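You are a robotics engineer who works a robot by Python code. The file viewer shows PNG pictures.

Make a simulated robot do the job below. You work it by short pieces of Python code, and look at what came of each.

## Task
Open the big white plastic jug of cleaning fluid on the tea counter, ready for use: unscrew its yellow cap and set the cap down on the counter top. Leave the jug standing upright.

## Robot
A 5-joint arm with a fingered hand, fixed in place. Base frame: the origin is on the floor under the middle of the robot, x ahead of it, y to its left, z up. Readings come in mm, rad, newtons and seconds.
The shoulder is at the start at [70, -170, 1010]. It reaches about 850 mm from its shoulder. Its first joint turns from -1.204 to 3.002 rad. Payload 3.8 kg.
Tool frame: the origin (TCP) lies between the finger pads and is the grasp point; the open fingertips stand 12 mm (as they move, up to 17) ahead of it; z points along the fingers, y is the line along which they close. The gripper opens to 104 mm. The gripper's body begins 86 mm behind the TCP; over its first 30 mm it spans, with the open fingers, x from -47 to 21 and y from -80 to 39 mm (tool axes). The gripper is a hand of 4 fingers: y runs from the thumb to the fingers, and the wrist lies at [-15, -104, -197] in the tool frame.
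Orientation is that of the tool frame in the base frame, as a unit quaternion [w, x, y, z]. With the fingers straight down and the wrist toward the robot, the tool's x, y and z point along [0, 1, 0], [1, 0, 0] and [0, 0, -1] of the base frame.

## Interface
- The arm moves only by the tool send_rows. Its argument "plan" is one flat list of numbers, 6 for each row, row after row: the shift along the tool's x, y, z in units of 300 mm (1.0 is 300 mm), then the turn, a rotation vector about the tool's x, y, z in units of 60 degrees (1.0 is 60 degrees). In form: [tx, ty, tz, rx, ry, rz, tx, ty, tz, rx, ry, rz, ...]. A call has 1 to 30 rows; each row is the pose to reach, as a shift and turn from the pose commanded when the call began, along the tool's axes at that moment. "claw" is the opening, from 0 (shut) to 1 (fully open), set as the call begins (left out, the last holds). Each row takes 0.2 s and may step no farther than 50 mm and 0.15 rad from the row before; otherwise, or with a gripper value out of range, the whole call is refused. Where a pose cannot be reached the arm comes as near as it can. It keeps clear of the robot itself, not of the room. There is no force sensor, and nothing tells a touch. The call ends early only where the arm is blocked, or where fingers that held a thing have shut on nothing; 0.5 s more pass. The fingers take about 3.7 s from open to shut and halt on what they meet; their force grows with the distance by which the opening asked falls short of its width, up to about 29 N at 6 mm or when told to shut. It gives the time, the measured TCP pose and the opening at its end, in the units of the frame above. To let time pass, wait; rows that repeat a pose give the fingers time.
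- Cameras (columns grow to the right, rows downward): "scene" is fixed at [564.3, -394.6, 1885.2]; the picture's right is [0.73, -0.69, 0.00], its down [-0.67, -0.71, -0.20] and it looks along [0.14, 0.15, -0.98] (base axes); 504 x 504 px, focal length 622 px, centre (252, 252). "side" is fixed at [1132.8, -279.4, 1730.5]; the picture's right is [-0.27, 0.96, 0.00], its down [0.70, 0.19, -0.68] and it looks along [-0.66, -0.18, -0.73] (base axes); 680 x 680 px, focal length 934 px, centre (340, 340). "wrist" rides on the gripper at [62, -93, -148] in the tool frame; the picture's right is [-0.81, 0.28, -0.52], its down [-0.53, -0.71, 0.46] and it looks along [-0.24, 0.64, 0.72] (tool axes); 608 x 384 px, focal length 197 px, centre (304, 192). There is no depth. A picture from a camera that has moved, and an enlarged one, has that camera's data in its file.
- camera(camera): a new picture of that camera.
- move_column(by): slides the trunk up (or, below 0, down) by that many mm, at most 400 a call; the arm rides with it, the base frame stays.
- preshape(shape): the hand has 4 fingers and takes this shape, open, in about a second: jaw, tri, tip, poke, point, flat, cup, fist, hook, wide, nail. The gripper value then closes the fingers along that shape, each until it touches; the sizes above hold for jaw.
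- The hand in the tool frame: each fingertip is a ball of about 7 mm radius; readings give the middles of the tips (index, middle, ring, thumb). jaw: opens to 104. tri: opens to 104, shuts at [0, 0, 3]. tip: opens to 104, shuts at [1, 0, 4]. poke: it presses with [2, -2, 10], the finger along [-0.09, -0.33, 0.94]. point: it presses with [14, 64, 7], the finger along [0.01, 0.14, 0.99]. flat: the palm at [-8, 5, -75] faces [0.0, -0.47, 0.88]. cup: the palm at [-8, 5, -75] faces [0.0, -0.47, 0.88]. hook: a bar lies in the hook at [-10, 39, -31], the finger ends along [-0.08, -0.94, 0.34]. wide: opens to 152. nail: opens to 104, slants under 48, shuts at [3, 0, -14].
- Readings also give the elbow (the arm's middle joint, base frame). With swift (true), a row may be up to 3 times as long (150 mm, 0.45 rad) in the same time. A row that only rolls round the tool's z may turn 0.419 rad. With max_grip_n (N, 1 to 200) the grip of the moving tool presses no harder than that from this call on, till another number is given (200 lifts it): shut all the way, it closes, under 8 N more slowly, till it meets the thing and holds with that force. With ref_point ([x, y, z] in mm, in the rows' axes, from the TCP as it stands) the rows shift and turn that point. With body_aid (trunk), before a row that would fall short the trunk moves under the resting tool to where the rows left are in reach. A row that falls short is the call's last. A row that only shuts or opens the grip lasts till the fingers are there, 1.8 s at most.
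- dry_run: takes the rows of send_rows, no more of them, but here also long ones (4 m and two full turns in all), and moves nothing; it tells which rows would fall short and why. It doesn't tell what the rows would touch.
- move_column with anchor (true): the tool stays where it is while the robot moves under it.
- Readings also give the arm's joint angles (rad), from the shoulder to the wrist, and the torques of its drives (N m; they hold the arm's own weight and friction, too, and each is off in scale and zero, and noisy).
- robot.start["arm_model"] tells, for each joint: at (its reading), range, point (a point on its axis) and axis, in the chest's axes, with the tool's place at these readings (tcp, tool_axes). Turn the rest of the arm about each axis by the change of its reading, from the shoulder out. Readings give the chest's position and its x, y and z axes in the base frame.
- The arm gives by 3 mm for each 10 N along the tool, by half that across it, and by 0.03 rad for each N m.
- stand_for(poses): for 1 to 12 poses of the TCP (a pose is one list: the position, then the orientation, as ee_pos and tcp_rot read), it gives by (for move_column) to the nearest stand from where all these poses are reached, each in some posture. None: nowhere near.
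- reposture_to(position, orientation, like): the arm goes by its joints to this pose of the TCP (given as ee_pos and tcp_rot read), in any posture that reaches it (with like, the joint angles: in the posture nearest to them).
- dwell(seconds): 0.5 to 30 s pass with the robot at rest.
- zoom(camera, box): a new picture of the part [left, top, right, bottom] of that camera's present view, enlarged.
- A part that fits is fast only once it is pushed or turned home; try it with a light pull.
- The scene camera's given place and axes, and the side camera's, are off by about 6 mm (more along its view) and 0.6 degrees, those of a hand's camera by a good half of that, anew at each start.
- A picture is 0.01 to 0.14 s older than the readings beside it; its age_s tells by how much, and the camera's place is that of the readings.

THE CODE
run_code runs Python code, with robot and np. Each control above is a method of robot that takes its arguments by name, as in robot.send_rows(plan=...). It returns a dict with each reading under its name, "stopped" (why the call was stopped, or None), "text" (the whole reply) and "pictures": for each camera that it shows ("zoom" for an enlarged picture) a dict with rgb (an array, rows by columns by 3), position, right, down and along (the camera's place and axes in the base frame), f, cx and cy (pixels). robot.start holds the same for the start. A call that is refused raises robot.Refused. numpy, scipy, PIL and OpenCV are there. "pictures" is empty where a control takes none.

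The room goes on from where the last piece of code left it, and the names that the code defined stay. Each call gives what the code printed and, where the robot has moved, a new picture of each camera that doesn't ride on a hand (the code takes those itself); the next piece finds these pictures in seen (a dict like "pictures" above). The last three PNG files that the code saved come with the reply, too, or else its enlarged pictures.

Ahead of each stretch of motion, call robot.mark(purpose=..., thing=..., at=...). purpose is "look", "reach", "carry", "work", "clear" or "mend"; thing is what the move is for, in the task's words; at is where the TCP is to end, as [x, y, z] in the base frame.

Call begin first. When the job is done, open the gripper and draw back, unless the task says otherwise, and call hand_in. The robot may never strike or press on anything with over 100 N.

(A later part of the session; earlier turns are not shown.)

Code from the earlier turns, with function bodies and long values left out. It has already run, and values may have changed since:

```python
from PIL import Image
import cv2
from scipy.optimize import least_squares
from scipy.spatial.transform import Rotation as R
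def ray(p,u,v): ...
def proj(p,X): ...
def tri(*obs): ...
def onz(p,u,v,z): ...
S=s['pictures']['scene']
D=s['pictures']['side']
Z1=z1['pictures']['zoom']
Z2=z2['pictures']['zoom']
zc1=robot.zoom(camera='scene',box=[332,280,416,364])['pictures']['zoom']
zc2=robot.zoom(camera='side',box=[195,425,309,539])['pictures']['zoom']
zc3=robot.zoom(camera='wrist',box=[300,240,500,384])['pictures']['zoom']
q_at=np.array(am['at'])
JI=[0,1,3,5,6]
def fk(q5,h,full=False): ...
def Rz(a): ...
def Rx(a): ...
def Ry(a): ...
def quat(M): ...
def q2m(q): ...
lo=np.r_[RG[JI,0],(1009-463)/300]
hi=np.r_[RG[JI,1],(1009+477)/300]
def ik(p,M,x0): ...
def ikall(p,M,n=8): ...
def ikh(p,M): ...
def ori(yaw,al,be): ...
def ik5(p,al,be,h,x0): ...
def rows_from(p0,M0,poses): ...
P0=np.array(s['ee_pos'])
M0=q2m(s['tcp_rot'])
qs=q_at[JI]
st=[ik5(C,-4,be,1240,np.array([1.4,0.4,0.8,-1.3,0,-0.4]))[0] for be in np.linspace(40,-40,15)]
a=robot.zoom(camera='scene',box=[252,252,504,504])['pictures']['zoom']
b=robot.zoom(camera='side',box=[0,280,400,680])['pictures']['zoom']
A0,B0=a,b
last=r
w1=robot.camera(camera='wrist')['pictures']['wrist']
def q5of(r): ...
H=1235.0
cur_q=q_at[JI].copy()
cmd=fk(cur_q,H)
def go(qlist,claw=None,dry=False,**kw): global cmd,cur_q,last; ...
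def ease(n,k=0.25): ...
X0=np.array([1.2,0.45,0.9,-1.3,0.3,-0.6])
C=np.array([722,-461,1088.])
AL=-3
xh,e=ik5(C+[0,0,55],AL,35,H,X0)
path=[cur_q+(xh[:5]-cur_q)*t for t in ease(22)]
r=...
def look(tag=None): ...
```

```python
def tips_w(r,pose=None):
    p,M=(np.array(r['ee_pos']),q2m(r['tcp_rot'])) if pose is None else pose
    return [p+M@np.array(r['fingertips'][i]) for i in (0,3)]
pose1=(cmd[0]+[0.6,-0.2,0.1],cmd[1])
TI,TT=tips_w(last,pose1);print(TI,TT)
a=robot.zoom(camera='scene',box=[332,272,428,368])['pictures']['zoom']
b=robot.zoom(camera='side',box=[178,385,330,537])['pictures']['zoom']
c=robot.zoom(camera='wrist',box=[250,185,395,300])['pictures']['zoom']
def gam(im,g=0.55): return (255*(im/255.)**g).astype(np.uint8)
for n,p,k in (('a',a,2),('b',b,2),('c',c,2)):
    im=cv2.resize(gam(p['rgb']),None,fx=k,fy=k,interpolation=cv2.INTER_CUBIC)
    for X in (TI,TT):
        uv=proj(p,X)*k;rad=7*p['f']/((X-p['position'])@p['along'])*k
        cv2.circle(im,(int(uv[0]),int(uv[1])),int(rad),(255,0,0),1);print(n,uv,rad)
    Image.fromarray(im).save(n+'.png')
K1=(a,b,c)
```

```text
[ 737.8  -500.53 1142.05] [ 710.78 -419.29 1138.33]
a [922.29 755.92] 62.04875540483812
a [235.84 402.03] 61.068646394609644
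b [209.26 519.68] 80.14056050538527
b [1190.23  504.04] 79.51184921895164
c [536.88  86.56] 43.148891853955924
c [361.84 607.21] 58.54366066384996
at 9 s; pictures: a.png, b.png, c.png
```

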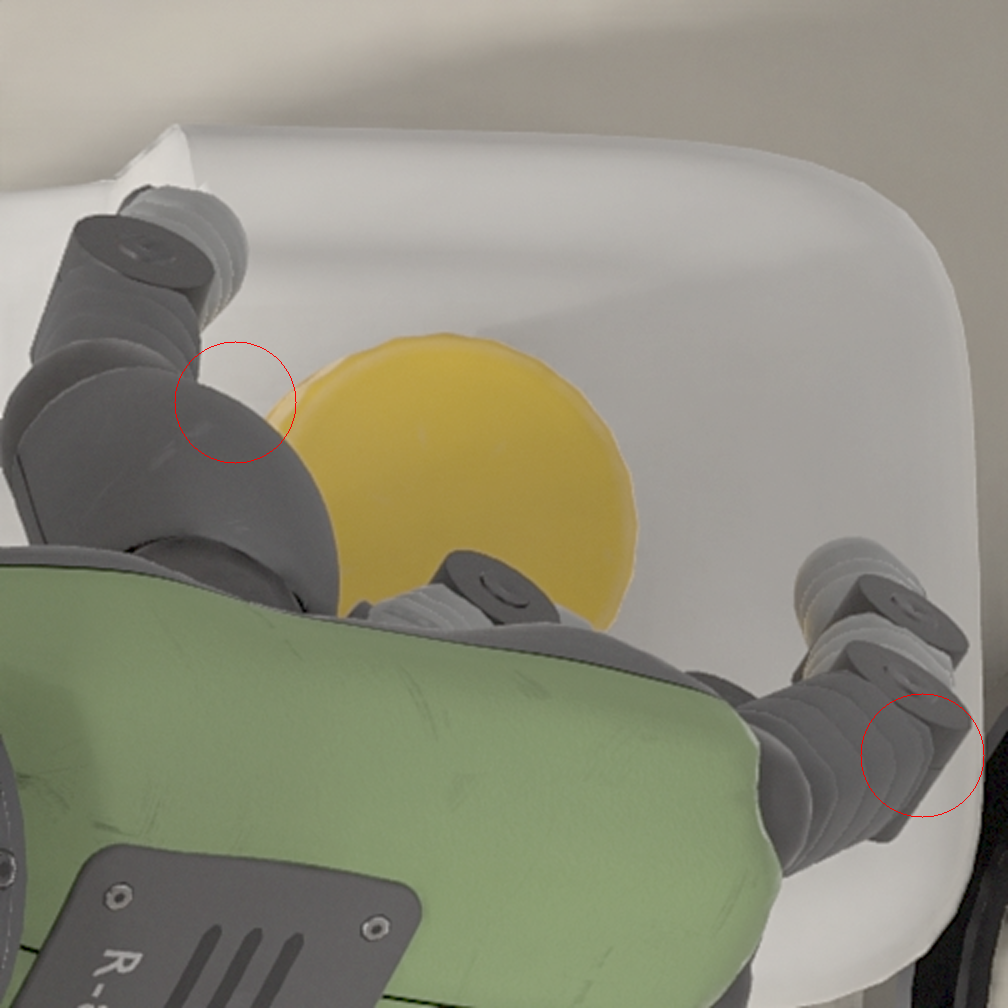

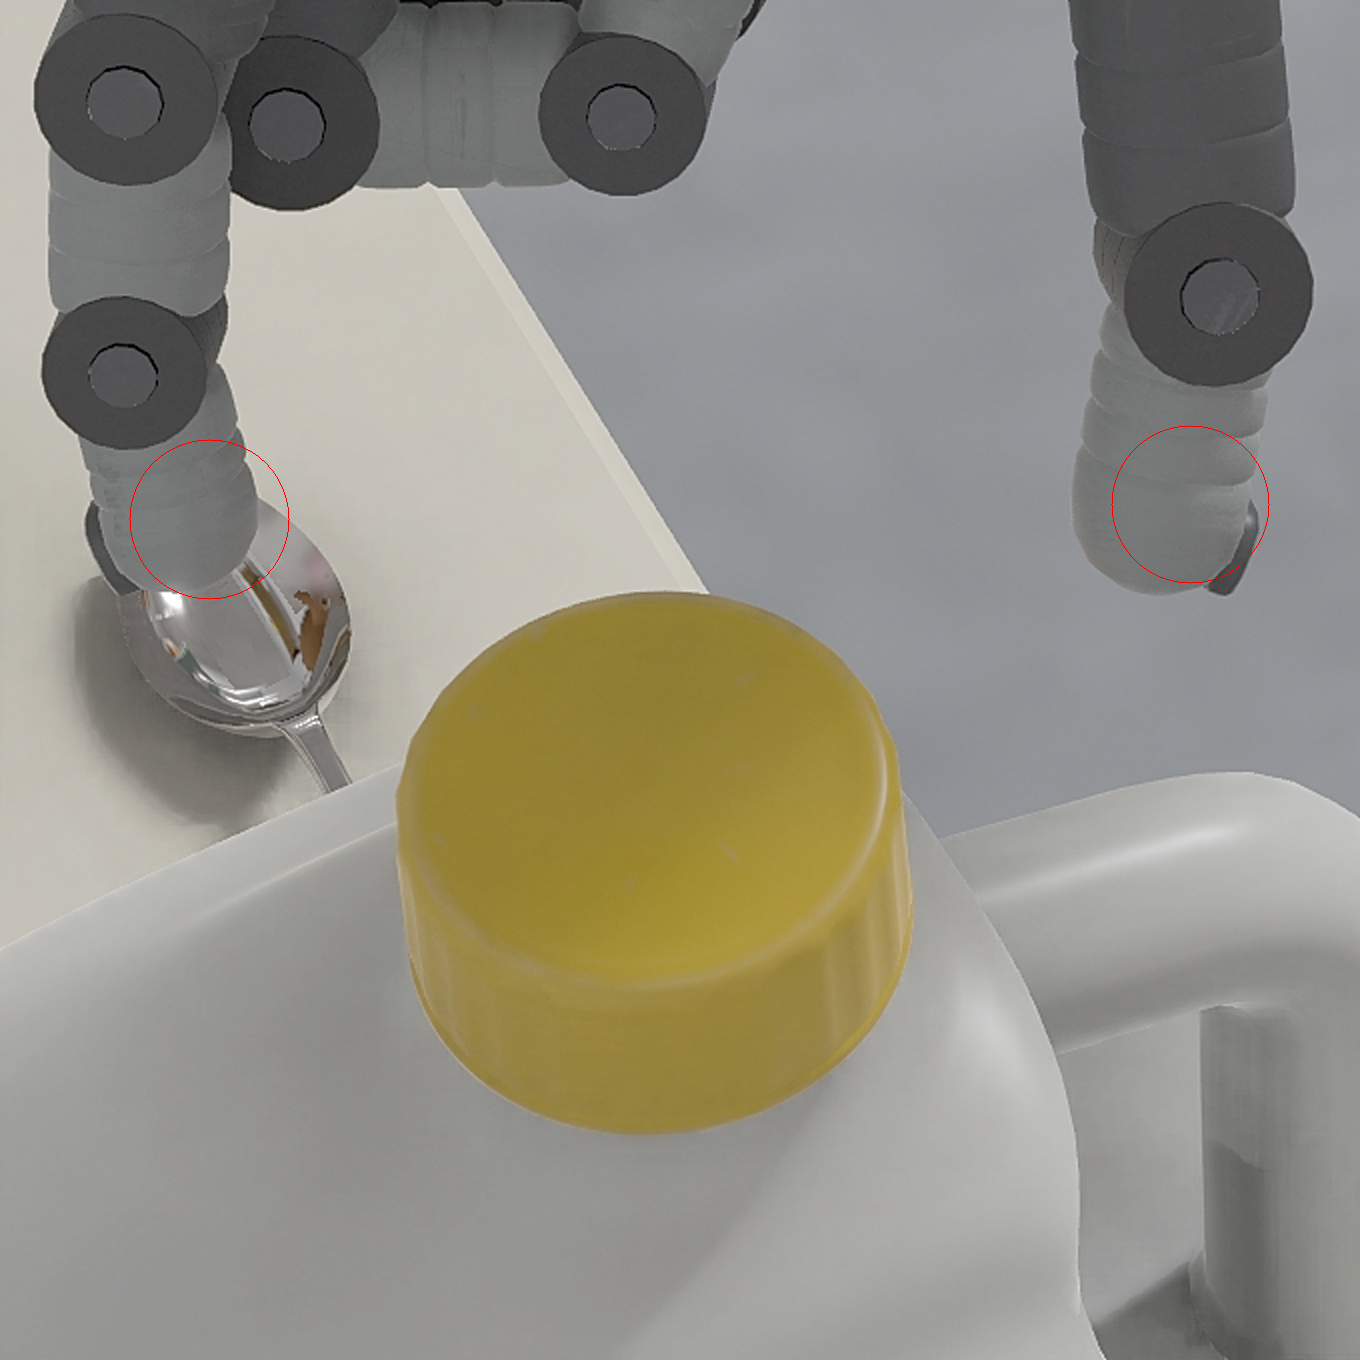

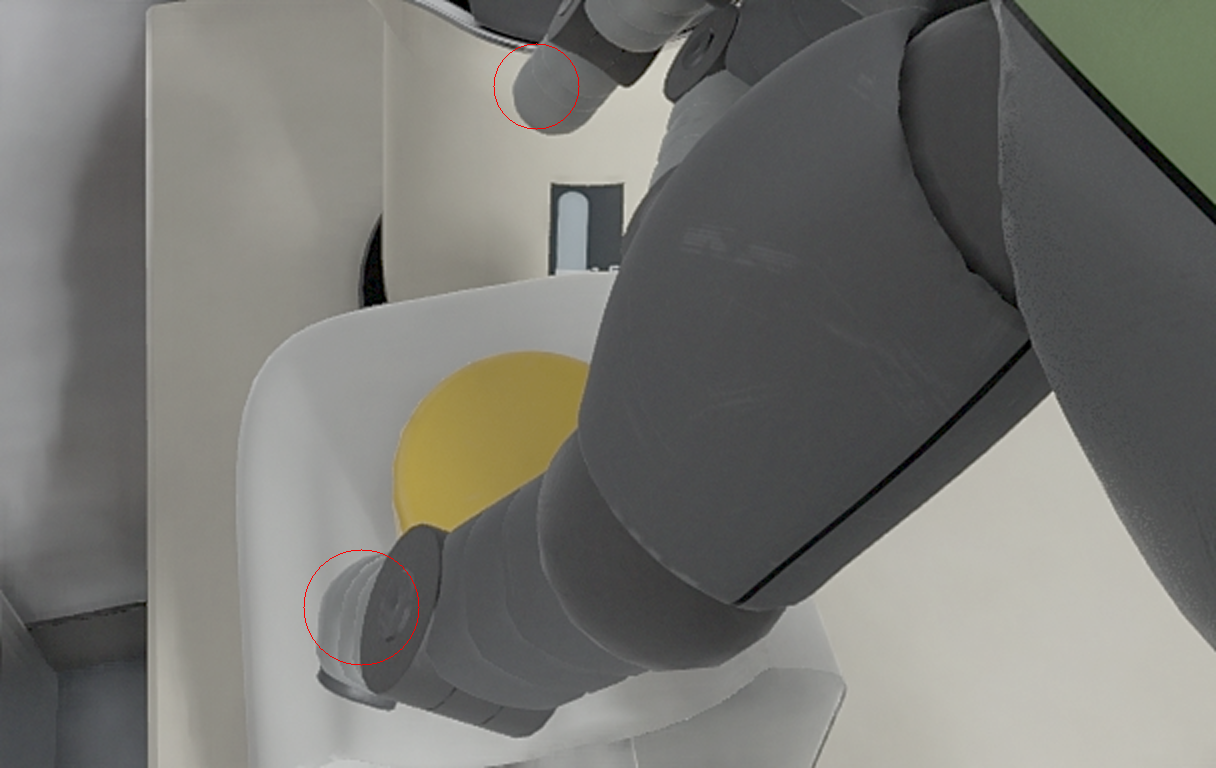

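```python
def fit_corr(p,obs):
    def f(x):
        pp=corr(p,x);return np.r_[np.concatenate([(proj(pp,X)-np.array(uv))*((X-p['position'])@p['along'])/p['f']/0.5 for X,uv in obs]),x[:3]/0.007,x[3:]/5]
    r=least_squares(f,np.zeros(6),x_scale=[.01]*3+[5]*3);print(r.x,r.fun);return r.x
def corr(p,x):
    Q=R.from_rotvec(x[:3]).as_matrix();pp=dict(p)
    for k in ('right','down','along'): pp[k]=Q@p[k]
    pp['position']=p['position']+x[3:];return pp
cs=fit_corr(K1[0],[(TI,(428,299.5)),(TT,(89,128))])
cd=fit_corr(K1[1],[(TI,(90,256.5)),(TT,(580,253))])
print(tri((corr(zc1,cs),258,249),(corr(zc2,cd),330,287)))
print('spoon',tri((corr(A0,cs),149.5,417),(corr(zc2,cd),97,245)))
def ymask(p):
    hsv=cv2.cvtColor(p['rgb'],cv2.COLOR_RGB2HSV)
    m=((hsv[...,0]>14)&(hsv[...,0]<35)&(hsv[...,1]>95)).astype(np.uint8)
    n,l,st_,_=cv2.connectedComponentsWithStats(m);return l==1+np.argmax(st_[1:,4])
ang=np.linspace(0,2*np.pi,36,endpoint=False);DIRS=np.stack([np.cos(ang),np.sin(ang)],1)
def supp(p):
    v,u=np.nonzero(ymask(p));return (np.stack([u+.5,v+.5],1)@DIRS.T).max(0)+.5
th=np.linspace(0,2*np.pi,120)
def cyl(x):
    cx,cy,zt,rad,hh=x
    return np.concatenate([np.stack([cx+r_*np.cos(th),cy+r_*np.sin(th),0*th+z],1) for r_,z in ((rad-1.5,zt),(rad,zt-1.5),(rad,zt-hh))])
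s1,s2=supp(zc1),supp(zc2)
def f(x): return np.r_[(proj(corr(zc1,cs),cyl(x))@DIRS.T).max(0)-s1,((proj(corr(zc2,cd),cyl(x))@DIRS.T).max(0)-s2)*0.67]
rr=least_squares(f,[725,-465,1098,22.5,24]);print(rr.x,np.abs(rr.fun).max())
capfit=rr.x
c=K1[2];im=cv2.resize(gam(c['rgb']),None,fx=2,fy=2)
for uv in proj(c,cyl(rr.x))*2+[14,8]: cv2.circle(im,(int(uv[0]),int(uv[1])),1,(255,0,0),-1)
Image.fromarray(im).save('c.png')
im=zc2['rgb'].copy()
for uv in proj(corr(zc2,cd),cyl(rr.x)): cv2.circle(im,(int(uv[0]),int(uv[1])),1,(255,0,0),-1)
Image.fromarray(im).save('b.png')
```

```text
[-0.01  0.   -0.   -3.87 -7.47  2.37] [ 0.32  0.49 -0.27 -0.34 -1.6   0.69 -0.69 -0.77 -1.49  0.47]
[ 0.    0.    0.   -0.08  1.32  0.26] [-0.07  0.44  0.09 -0.44  0.5   0.16  0.27 -0.02  0.26  0.05]
(array([ 721.36, -466.49, 1091.33]), [np.float64(0.2124463656056009), np.float64(0.21244636560578087)])
spoon (array([ 555.33, -590.96,  828.77]), [np.float64(0.5803918165831212), np.float64(0.5803918165833774)])
[ 721.11 -466.51 1091.13   23.41   22.32] 3.7223220727296598
at 9 s; pictures: c.png, b.png
```

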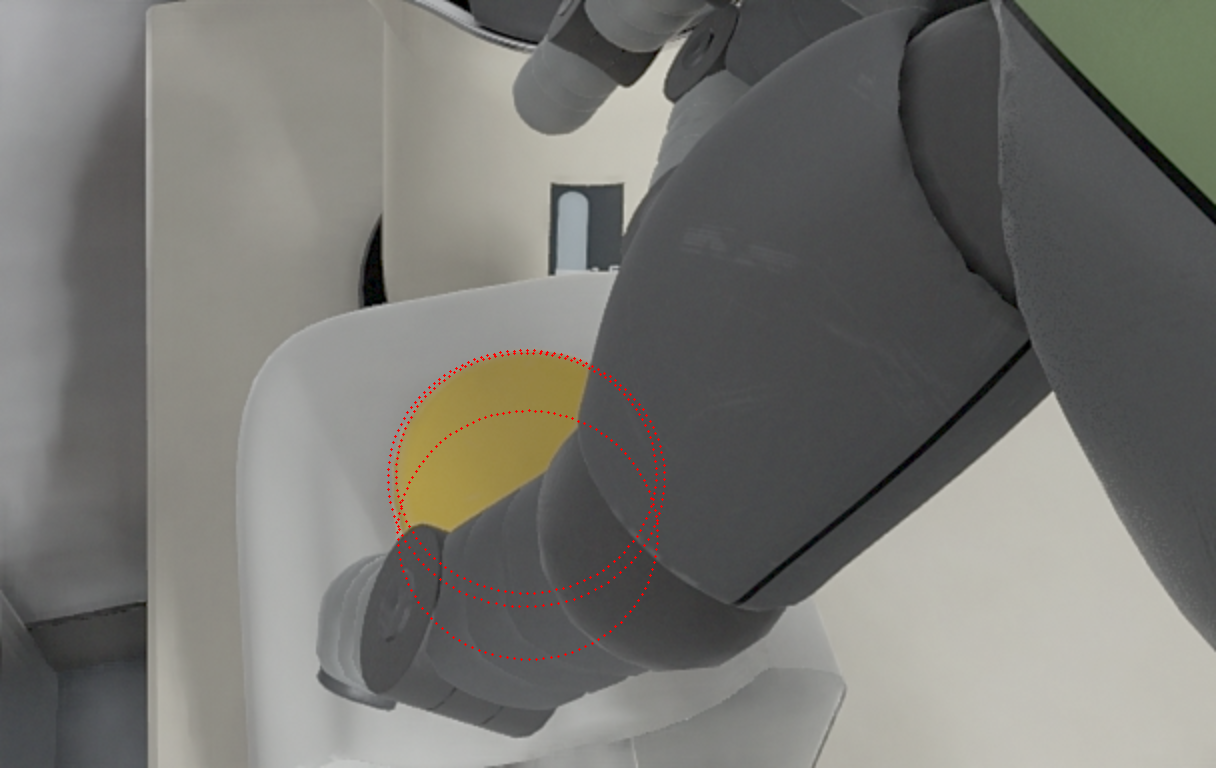

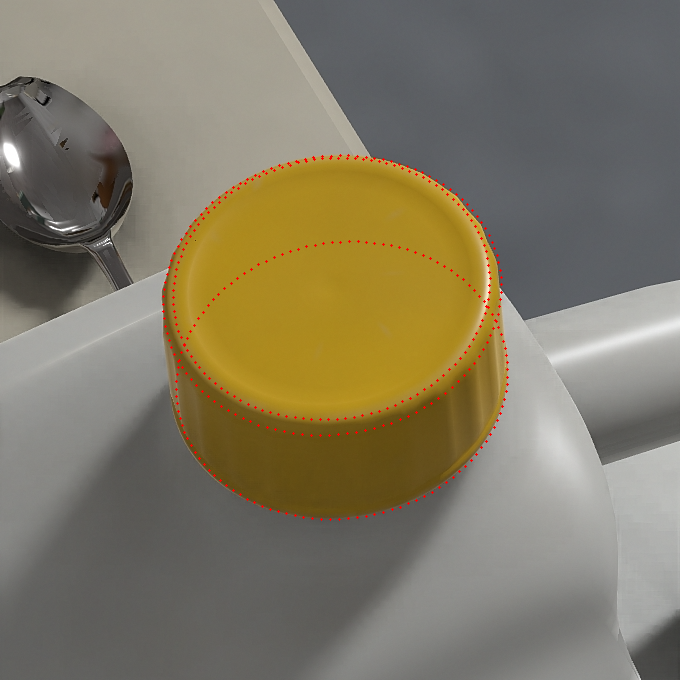

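```python
X,e=tri((corr(K1[0],cs),251.5,294),(corr(K1[1],cd),310.5,59));print('middle DIP in tool',pose1[1].T@(X-pose1[0]),e)
GT=np.array([0,-0.7,4.0])
def ikg(p,al,be,h=None,x0=X0):
    h=H if h is None else h
    def f(x):
        pp,MM=fk(x[:5],h)
        return np.r_[pp+MM@GT-p,300*R.from_matrix(MM@ori(np.degrees(x[5]),al,be).T).as_rotvec()]
    r=least_squares(f,x0,bounds=(np.r_[lo[:2],0.19,lo[3:5],-4],np.r_[hi[:5],4]))
    assert np.linalg.norm(r.fun)<0.05,(p,al,be,r.fun)
    return r.x
G=np.array([720.5,-466.3,1081.0])
AL=-2
for be in (50,45,40,35,30,20,10,0,-10,-20,-30,-35,-40,-45):
    x=ikg(G,AL,be);print(be,round(np.degrees(x[5]),1),x[:5])
g0=cmd[0]+cmd[1]@GT
path=[]
for t in ease(7,0.35):
    tt=min(1,t*1.4)
    p=np.r_[g0[:2]+(G-g0)[:2]*tt,g0[2]+(G-g0)[2]*t]
    path.append(ikg(p,-3+t,35)[:5])
if go(path,dry=True): r=go(path,claw=0.58)
def look():
    a=robot.zoom(camera='scene',box=[322,270,426,374])['pictures']['zoom']
    b=robot.zoom(camera='side',box=[180,405,330,555])['pictures']['zoom']
    c=robot.zoom(camera='wrist',box=[235,180,410,290])['pictures']['zoom']
    for n,p in (('a',a),('b',b),('c',c)): Image.fromarray(gam(p['rgb'],0.7)).save(n+'.png')
    return a,b,c,last,cmd
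V2=look()
```

```text
middle DIP in tool [ -1.93   3.45 -31.53] [np.float64(0.17936645617112992), np.float64(0.1793664561711929)]
50 -80.3 [ 0.8   0.54  1.37 -1.23  1.5 ]
45 -79.0 [ 0.85  0.53  1.32 -1.29  1.41]
40 -77.0 [ 0.91  0.51  1.27 -1.34  1.31]
35 -74.3 [ 0.96  0.5   1.21 -1.38  1.2 ]
30 -70.7 [ 1.02  0.5   1.14 -1.4   1.08]
20 -61.0 [ 1.13  0.48  0.98 -1.42  0.82]
10 -48.0 [ 1.23  0.46  0.82 -1.4   0.51]
0 -33.2 [ 1.3   0.45  0.71 -1.36  0.19]
-10 -19.4 [ 1.3   0.43  0.71 -1.34 -0.09]
-20 -7.9 [ 1.23  0.42  0.82 -1.34 -0.32]
-30 1.7 [ 1.14  0.42  0.97 -1.32 -0.51]
-35 5.9 [ 1.09  0.42  1.05 -1.3  -0.59]
-40 9.7 [ 1.04  0.42  1.12 -1.27 -0.66]
-45 13.1 [ 0.98  0.42  1.19 -1.23 -0.73]
max step 12.9 0.012
every row is in reach
fingertips at the last pose, as now bent (base frame): [[733.0, -507.0, 1083.0], [685.0, -472.0, 1118.0], [667.0, -474.0, 1115.0], [709.0, -425.0, 1081.0]]
t 10.6 stopped None ee [718.6, -468.2, 1084.6] err [ 0.15 -0.71  0.3 ] rot err deg [-0.12  0.    0.11] gap 59.1 tips [0.1, 37.5, 3.8] [0.1, -38.0, 3.2] chest 1235.4 tq [16.36, 4.65, 1.13, 5.82, 0.05, 0.86, -0.13]
at 11 s; pictures: scene, side, a.png, b.png, c.png
```

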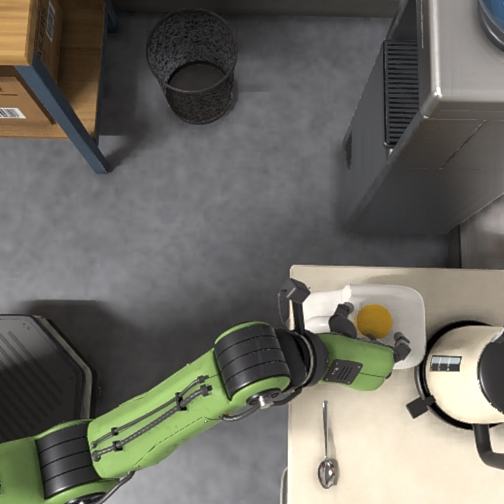

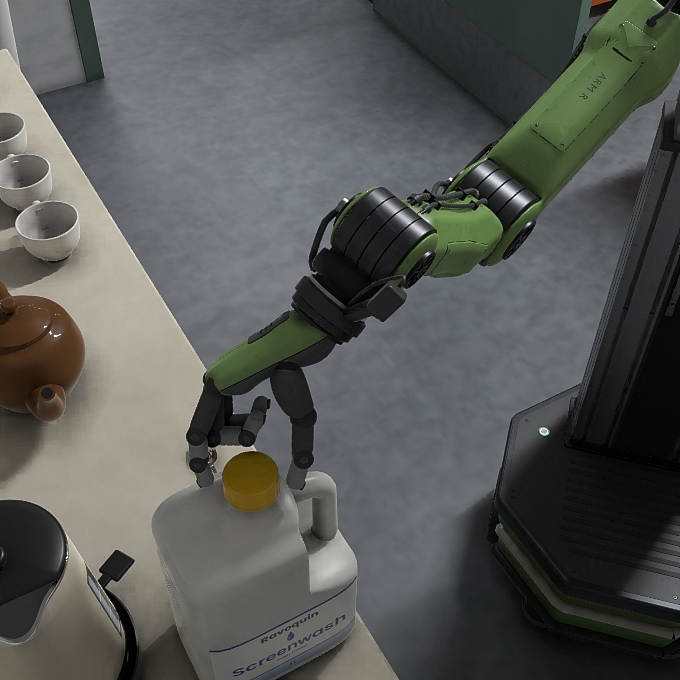

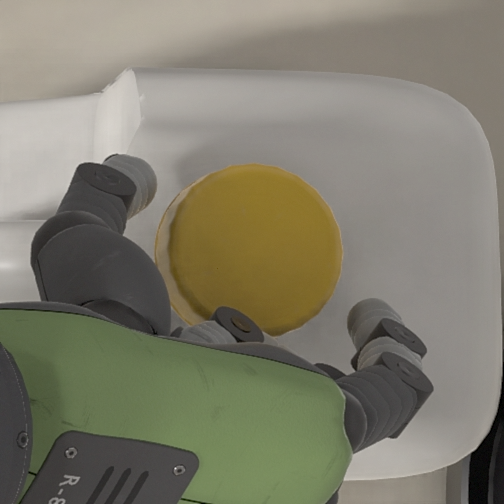

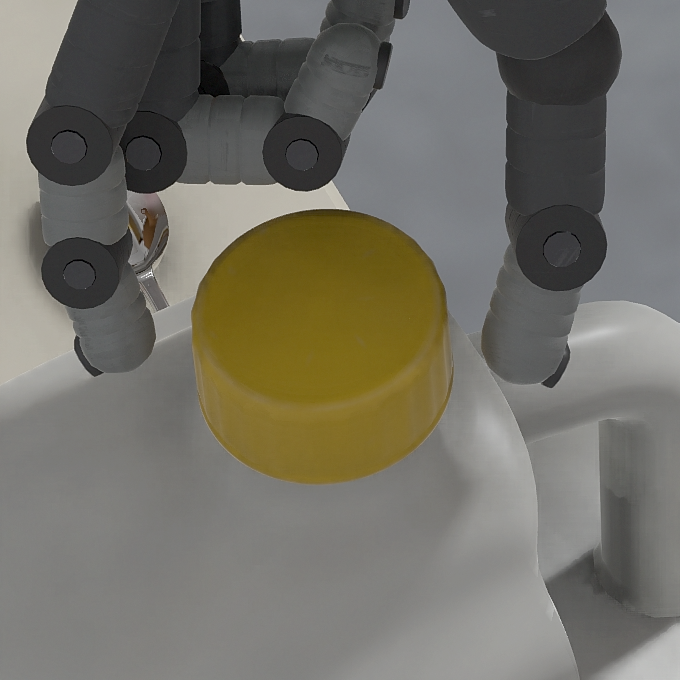

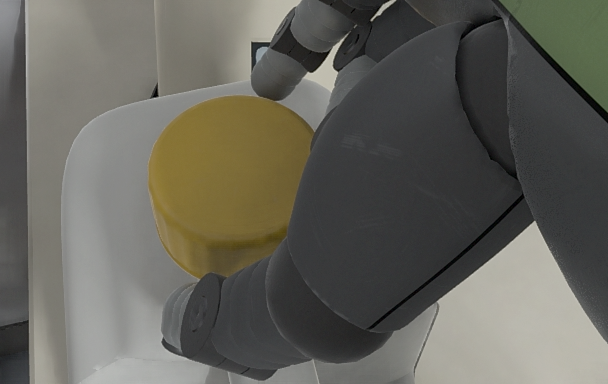

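```python
robot.mark(purpose='work',thing='yellow cap: unscrew it',at=[721,-466,1085])
r=go([cur_q],claw=0.0,max_grip_n=29)
bes=35+(15-35)*ease(7,0.3)
path=[ikg(G+[0,0,0.2*i/7],AL,b)[:5] for i,b in enumerate(bes)]
if go(path,dry=True): r=go(path)
V3=look()
```

```text
t 12.1 stopped None ee [719.1, -467.8, 1084.7] err [ 0.65 -0.31  0.4 ] rot err deg [-0.19 -0.01 -0.03] gap 36.4 tips [-0.7, 27.0, 2.6] [0.0, -29.7, 3.0] chest 1236.6 tq [17.14, 4.42, 1.17, 6.03, 0.05, 0.58, -0.07]
max step 0.4 0.105
every row is in reach
fingertips at the last pose, as now bent (base frame): [[736.0, -490.0, 1083.0], [699.0, -476.0, 1134.0], [683.0, -483.0, 1137.0], [705.0, -444.0, 1081.0]]
t 14.6 stopped None ee [719.1, -469.3, 1084.2] err [-0.88 -1.94 -0.86] rot err deg [ 0.2  -0.32 -0.65] gap 35.8 tips [-0.7, 27.0, 2.6] [5.7, -28.1, 2.9] chest 1235.2 tq [19.43, 1.92, 1.22, 7.87, 0.04, 0.87, -0.61]
at 15 s; pictures: scene, side, a.png, b.png, c.png
```

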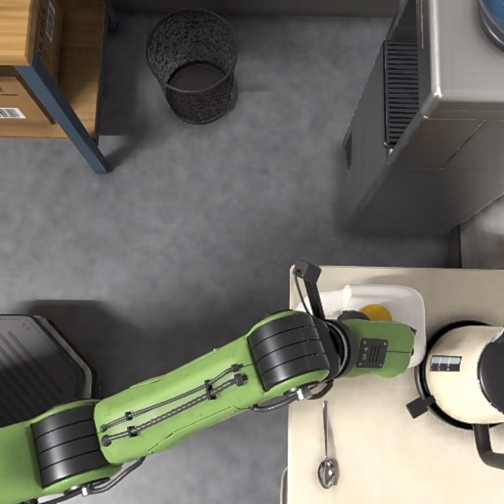

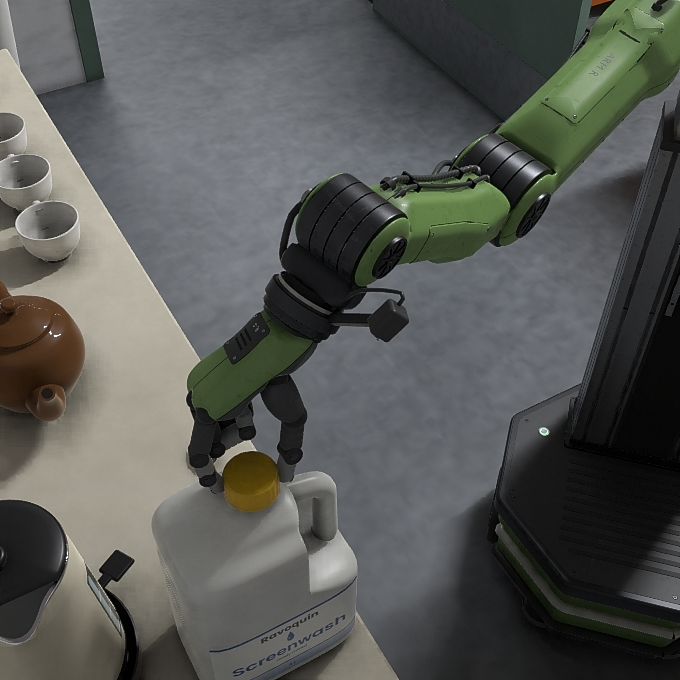

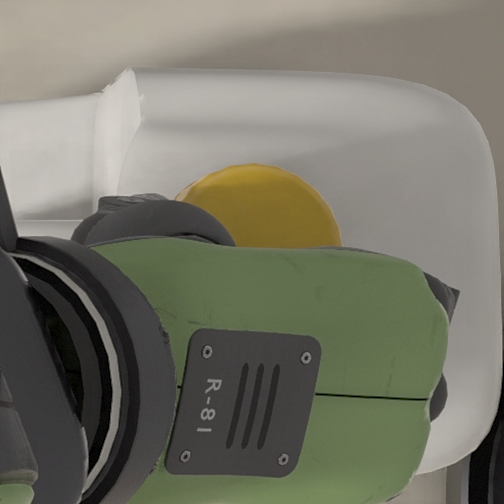

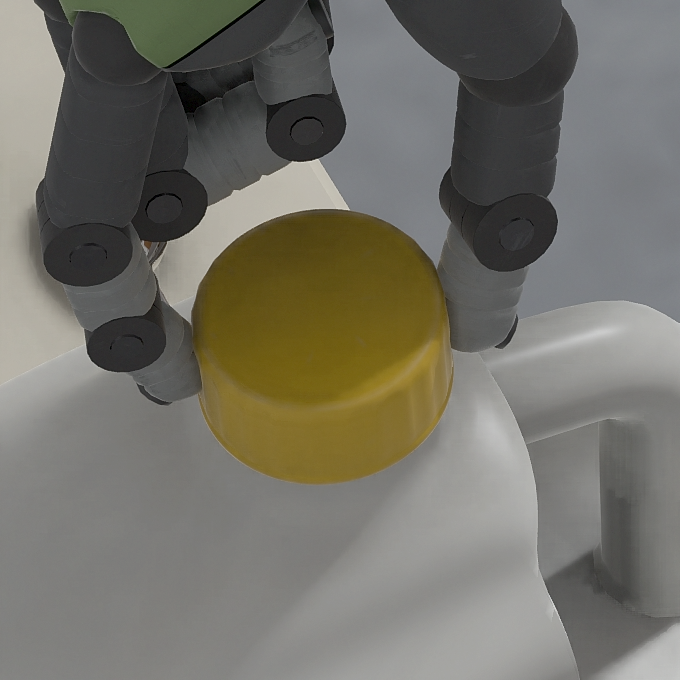

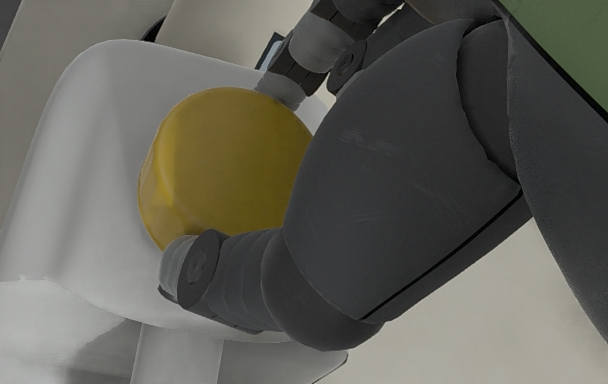

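```python
def capshot(): return robot.zoom(camera='side',box=[195,425,309,539])['pictures']['zoom']
def capavg(n=4):
    ps=[capshot() for _ in range(n)];p=dict(ps[0]);p['avg']=np.mean([q['rgb'].astype(np.float32) for q in ps],0);return p
def rect(p,c3,n=480,half=24):
    g=(np.arange(n)+.5)/n*2*half-half
    X,Y=np.meshgrid(g,-g)
    P=np.stack([c3[0]+X,c3[1]+Y,0*X+c3[2]],-1)
    uv=proj(corr(p,cd),P).astype(np.float32)-.5
    src=p.get('avg',p['rgb'].astype(np.float32))
    im=cv2.remap(src,uv[...,0],uv[...,1],cv2.INTER_LINEAR)
    b=im[...,2]/(im[...,0]+1)
    hp=cv2.GaussianBlur(b,(0,0),2.5)-cv2.GaussianBlur(b,(0,0),12)
    return np.clip(128+hp*2500,0,255).astype(np.uint8)
k3=capavg()
ref=rect(zc2,capfit)
Image.fromarray(np.hstack([ref,rect(V2[1],capfit),rect(k3,capfit)])).save('a.png')
Image.fromarray(gam(k3['avg'],0.6)).save('b.png')
print(last['text'])
print(np.array(tips_w(last))-capfit[:3])
```

```text
time: 14.6
ee_pos: [719.1, -469.3, 1084.2]
tcp_rot: [-0.023, 0.946, 0.296, 0.133]
finger_gap: 35.8
shape: tip
fingertips: [[-0.7, 27.0, 2.6], [-9.2, -3.7, -58.5], [-25.1, -4.6, -64.5], [5.7, -28.1, 2.9]]
joint angles: [1.168, 0.475, 0.0, 0.922, 0.0, -1.422, 0.682]
joint torques: [19.43, 1.92, 1.22, 7.87, 0.04, 0.87, -0.61]
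elbow: [357.3, -324.4, 1142.8]
joints allow a turn about the tool's z of: [0.0, 0.0]
trunk travel left (down, up): [-688.0, 252.0]
chest position: [1.0, -1.4, 1235.2]
chest axes: [[1.0, -0.0002, -0.0003], [0.0002, 1.0, 0.0007], [0.0003, -0.0007, 1.0]]
[[ 13.33 -25.1   -8.67]
 [-12.71  23.87  -9.2 ]]
at 15 s; pictures: a.png, b.png
```

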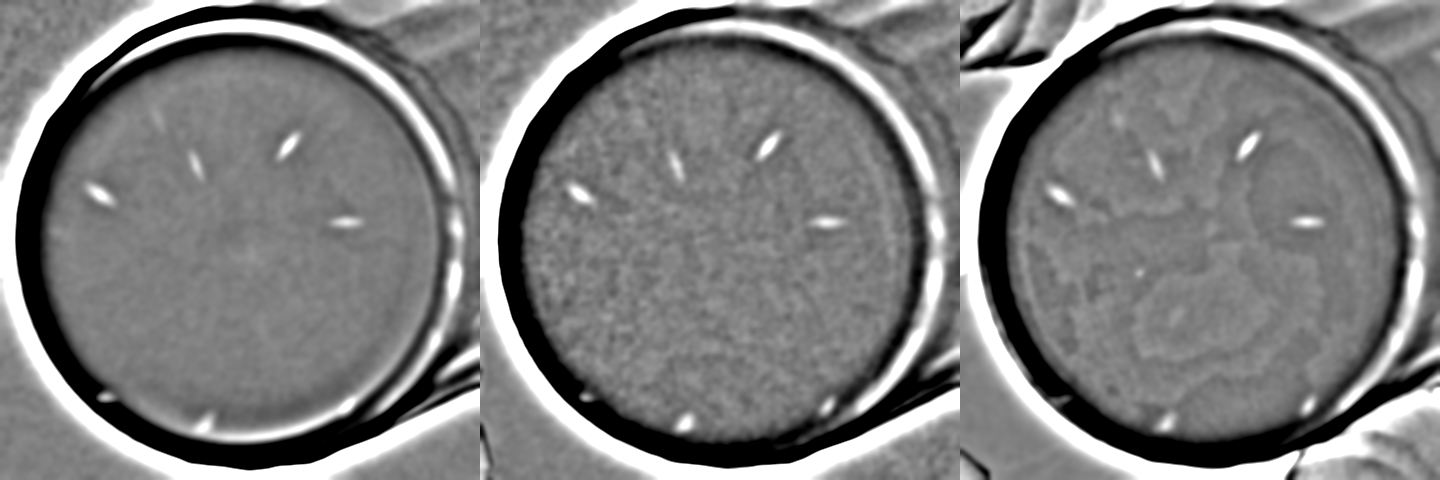

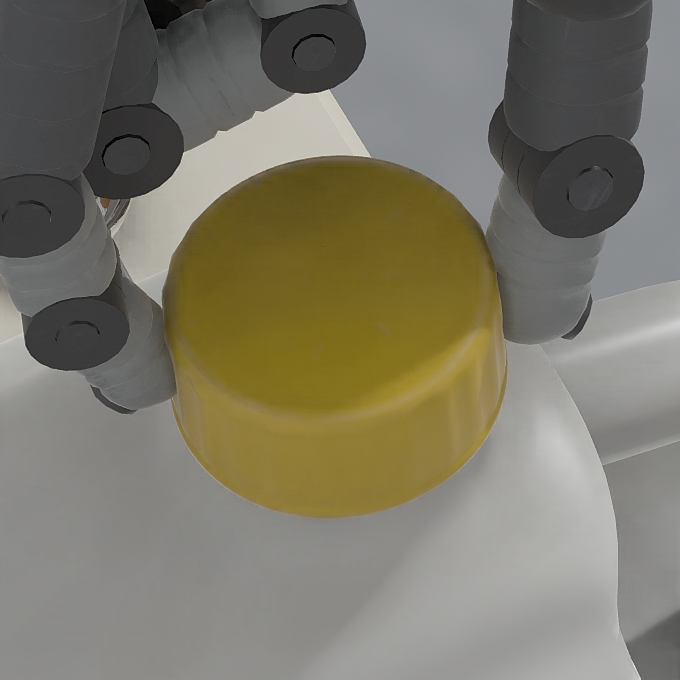

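```python
bes=15+(0-15)*ease(6,0.3)
path=[ikg(G+[0,0,0.2],AL,b)[:5] for i,b in enumerate(bes)]
if go(path,dry=True): r=go(path)
def check(dz=0):
    k=capavg(2)
    Image.fromarray(np.hstack([ref,rect(k,capfit[:3]+[0,0,dz])])).save('a.png')
    Image.fromarray(gam(k['avg'],0.6)).save('b.png')
    d=np.array(tips_w(last))-capfit[:3];print('tips rel',d,np.degrees(np.arctan2(d[:,1],d[:,0])))
    return k
k4=check()
```

```text
max step 0.3 0.109
every row is in reach
fingertips at the last pose, as now bent (base frame): [[744.0, -482.0, 1083.0], [712.0, -471.0, 1143.0], [703.0, -484.0, 1150.0], [701.0, -447.0, 1081.0]]
t 16.3 stopped None ee [727.4, -463.2, 1084.6] err [ 6.43  3.41 -0.62] rot err deg [ 0.28 -0.2   0.32] gap 34.3 tips [4.8, 23.3, 3.5] [-14.6, -27.5, 0.8] chest 1235.2 tq [21.03, 3.35, 1.14, 8.05, 0.08, 1.07, -0.26]
tips rel [[ 28.57  -5.35  -9.18]
 [-24.69   5.96  -8.38]] [-10.6  166.44]
at 16 s; pictures: scene, side, a.png, b.png
```

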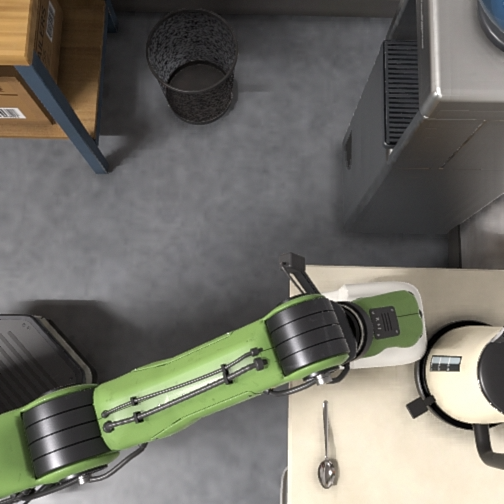

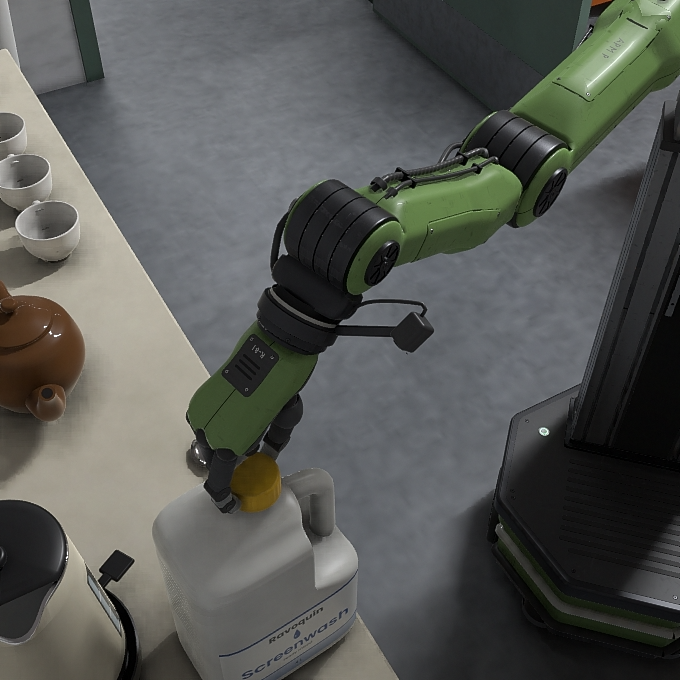

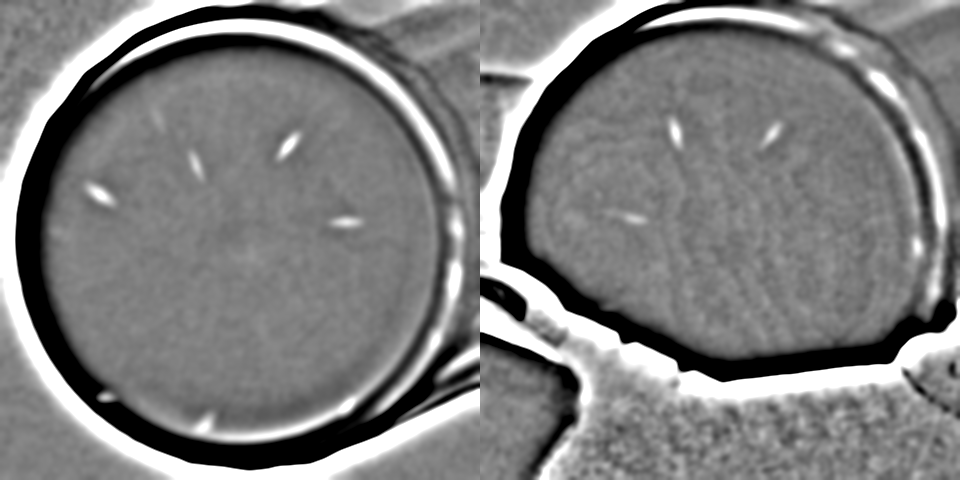

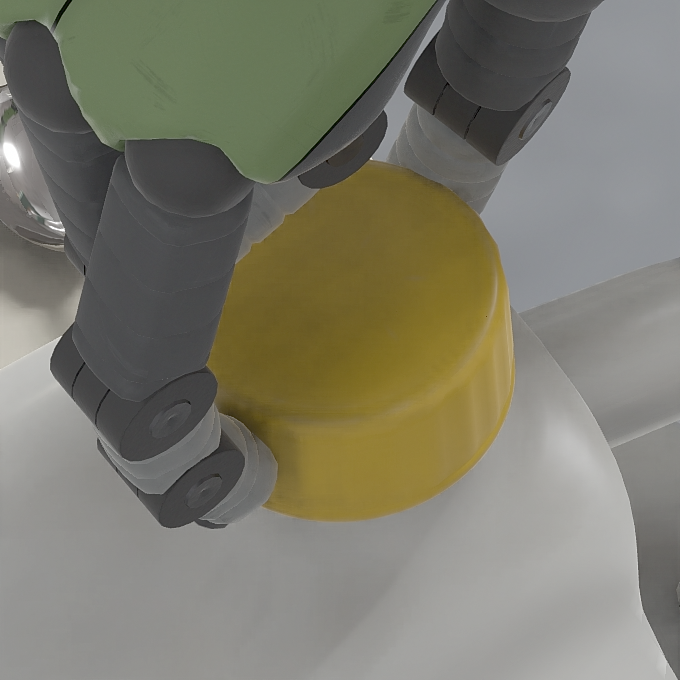

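```python
print(last['text']);print(cur_q,fk(q5of(last),H)[0])
a=robot.zoom(camera='scene',box=[280,250,450,420])['pictures']['zoom']
b=robot.zoom(camera='side',box=[130,420,390,680])['pictures']['zoom']
def blend(p,q):
    g1=cv2.cvtColor(p['rgb'],cv2.COLOR_RGB2GRAY);g2=cv2.cvtColor(q['rgb'],cv2.COLOR_RGB2GRAY)
    return gam(np.stack([g1,g2,g2],-1),0.7)
Image.fromarray(cv2.resize(blend(Z1,a),None,fx=2,fy=2)).save('a.png');Image.fromarray(cv2.resize(blend(Z2,b),None,fx=1.6,fy=1.6)).save('b.png')
```

```text
time: 16.3
ee_pos: [727.4, -463.2, 1084.6]
tcp_rot: [0.014, 0.878, 0.478, 0.011]
finger_gap: 34.3
shape: tip
fingertips: [[4.8, 23.3, 3.5], [-9.2, -3.7, -58.5], [-25.1, -4.6, -64.5], [-14.6, -27.5, 0.8]]
joint angles: [1.307, 0.442, 0.0, 0.684, 0.0, -1.342, 0.187]
joint torques: [21.03, 3.35, 1.14, 8.05, 0.08, 1.07, -0.26]
elbow: [374.1, -313.1, 1182.6]
joints allow a turn about the tool's z of: [0.0, 0.0]
trunk travel left (down, up): [-688.0, 252.0]
chest position: [1.5, -0.9, 1235.2]
chest axes: [[1.0, 0.0004, -0.0007], [-0.0004, 1.0, 0.0003], [0.0007, -0.0003, 1.0]]
[ 1.3   0.45  0.71 -1.36  0.19] [ 724.4  -463.76 1084.89]
at 16 s; pictures: a.png, b.png
```

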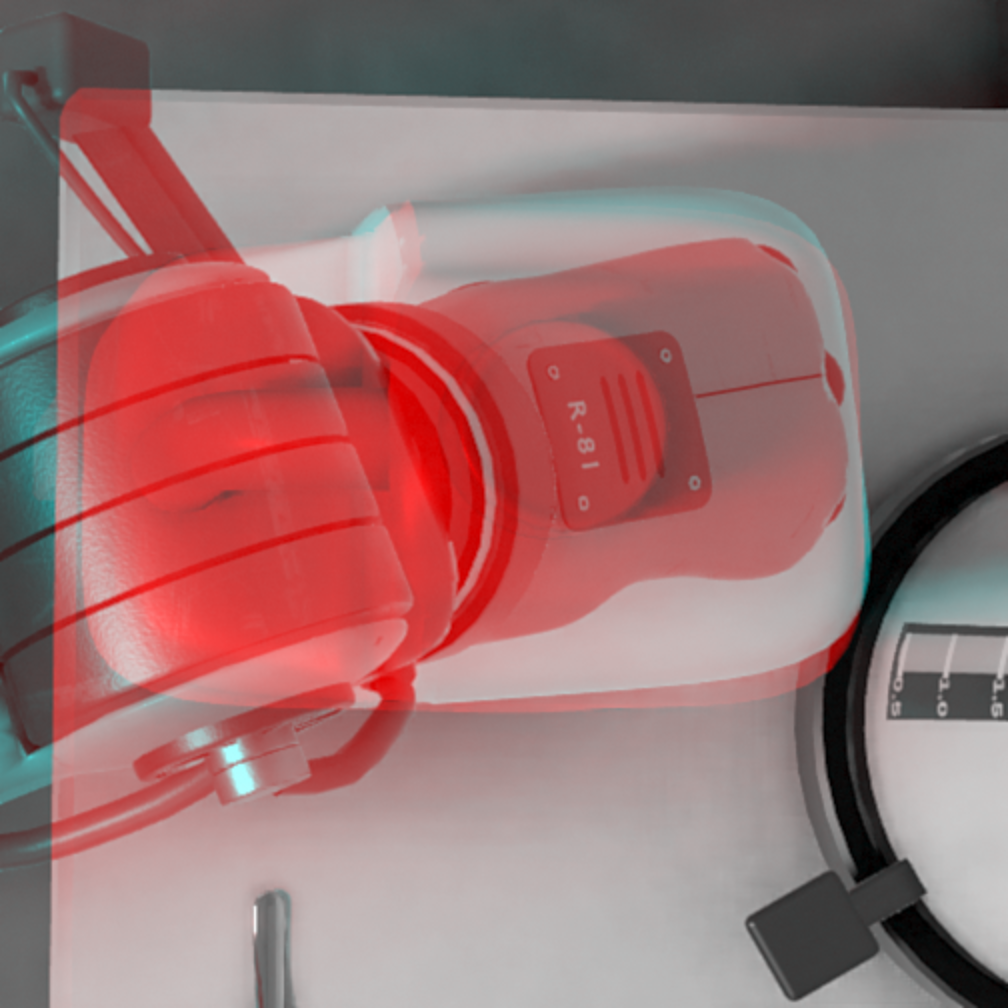

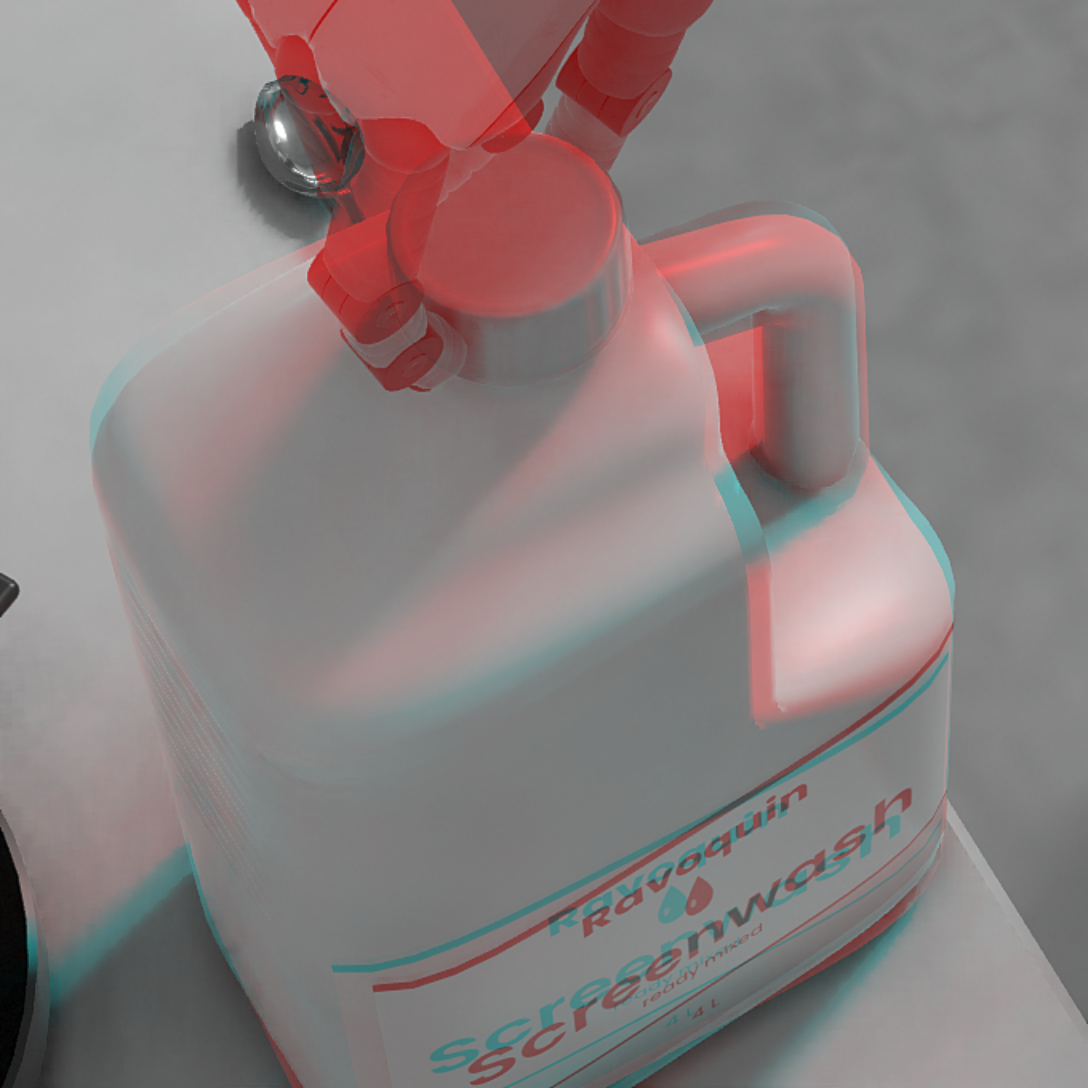

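```python
G=np.array([720.8,-465.6,1080.8])
bes=0+(-35-0)*ease(9,0.3)
path=[ikg(G,AL,b)[:5] for i,b in enumerate(bes)]
if go(path,dry=True): r=go(path,claw=0.0,max_grip_n=8)
k5=check(0.5)
b=robot.zoom(camera='side',box=[130,420,390,680])['pictures']['zoom']
Image.fromarray(blend(Z2,b)).save('c.png')
```

```text
max step 0.9 0.15
every row is in reach
fingertips at the last pose, as now bent (base frame): [[745.0, -459.0, 1080.0], [714.0, -438.0, 1137.0], [714.0, -447.0, 1152.0], [695.0, -479.0, 1091.0]]
t 18.4 stopped None ee [723.6, -462.2, 1085.8] err [2.46 1.06 1.7 ] rot err deg [ 0.22 -0.27  0.06] gap 41.6 tips [-0.7, 26.1, 4.4] [-0.5, -31.5, 3.4] chest 1235.9 tq [18.45, 0.86, 1.11, 6.72, 0.07, 1.03, -0.05]
tips rel [[ 28.88   3.97  -7.5 ]
 [-28.47  -1.3   -9.09]] [   7.84 -177.39]
at 18 s; pictures: scene, side, a.png, b.png, c.png
```

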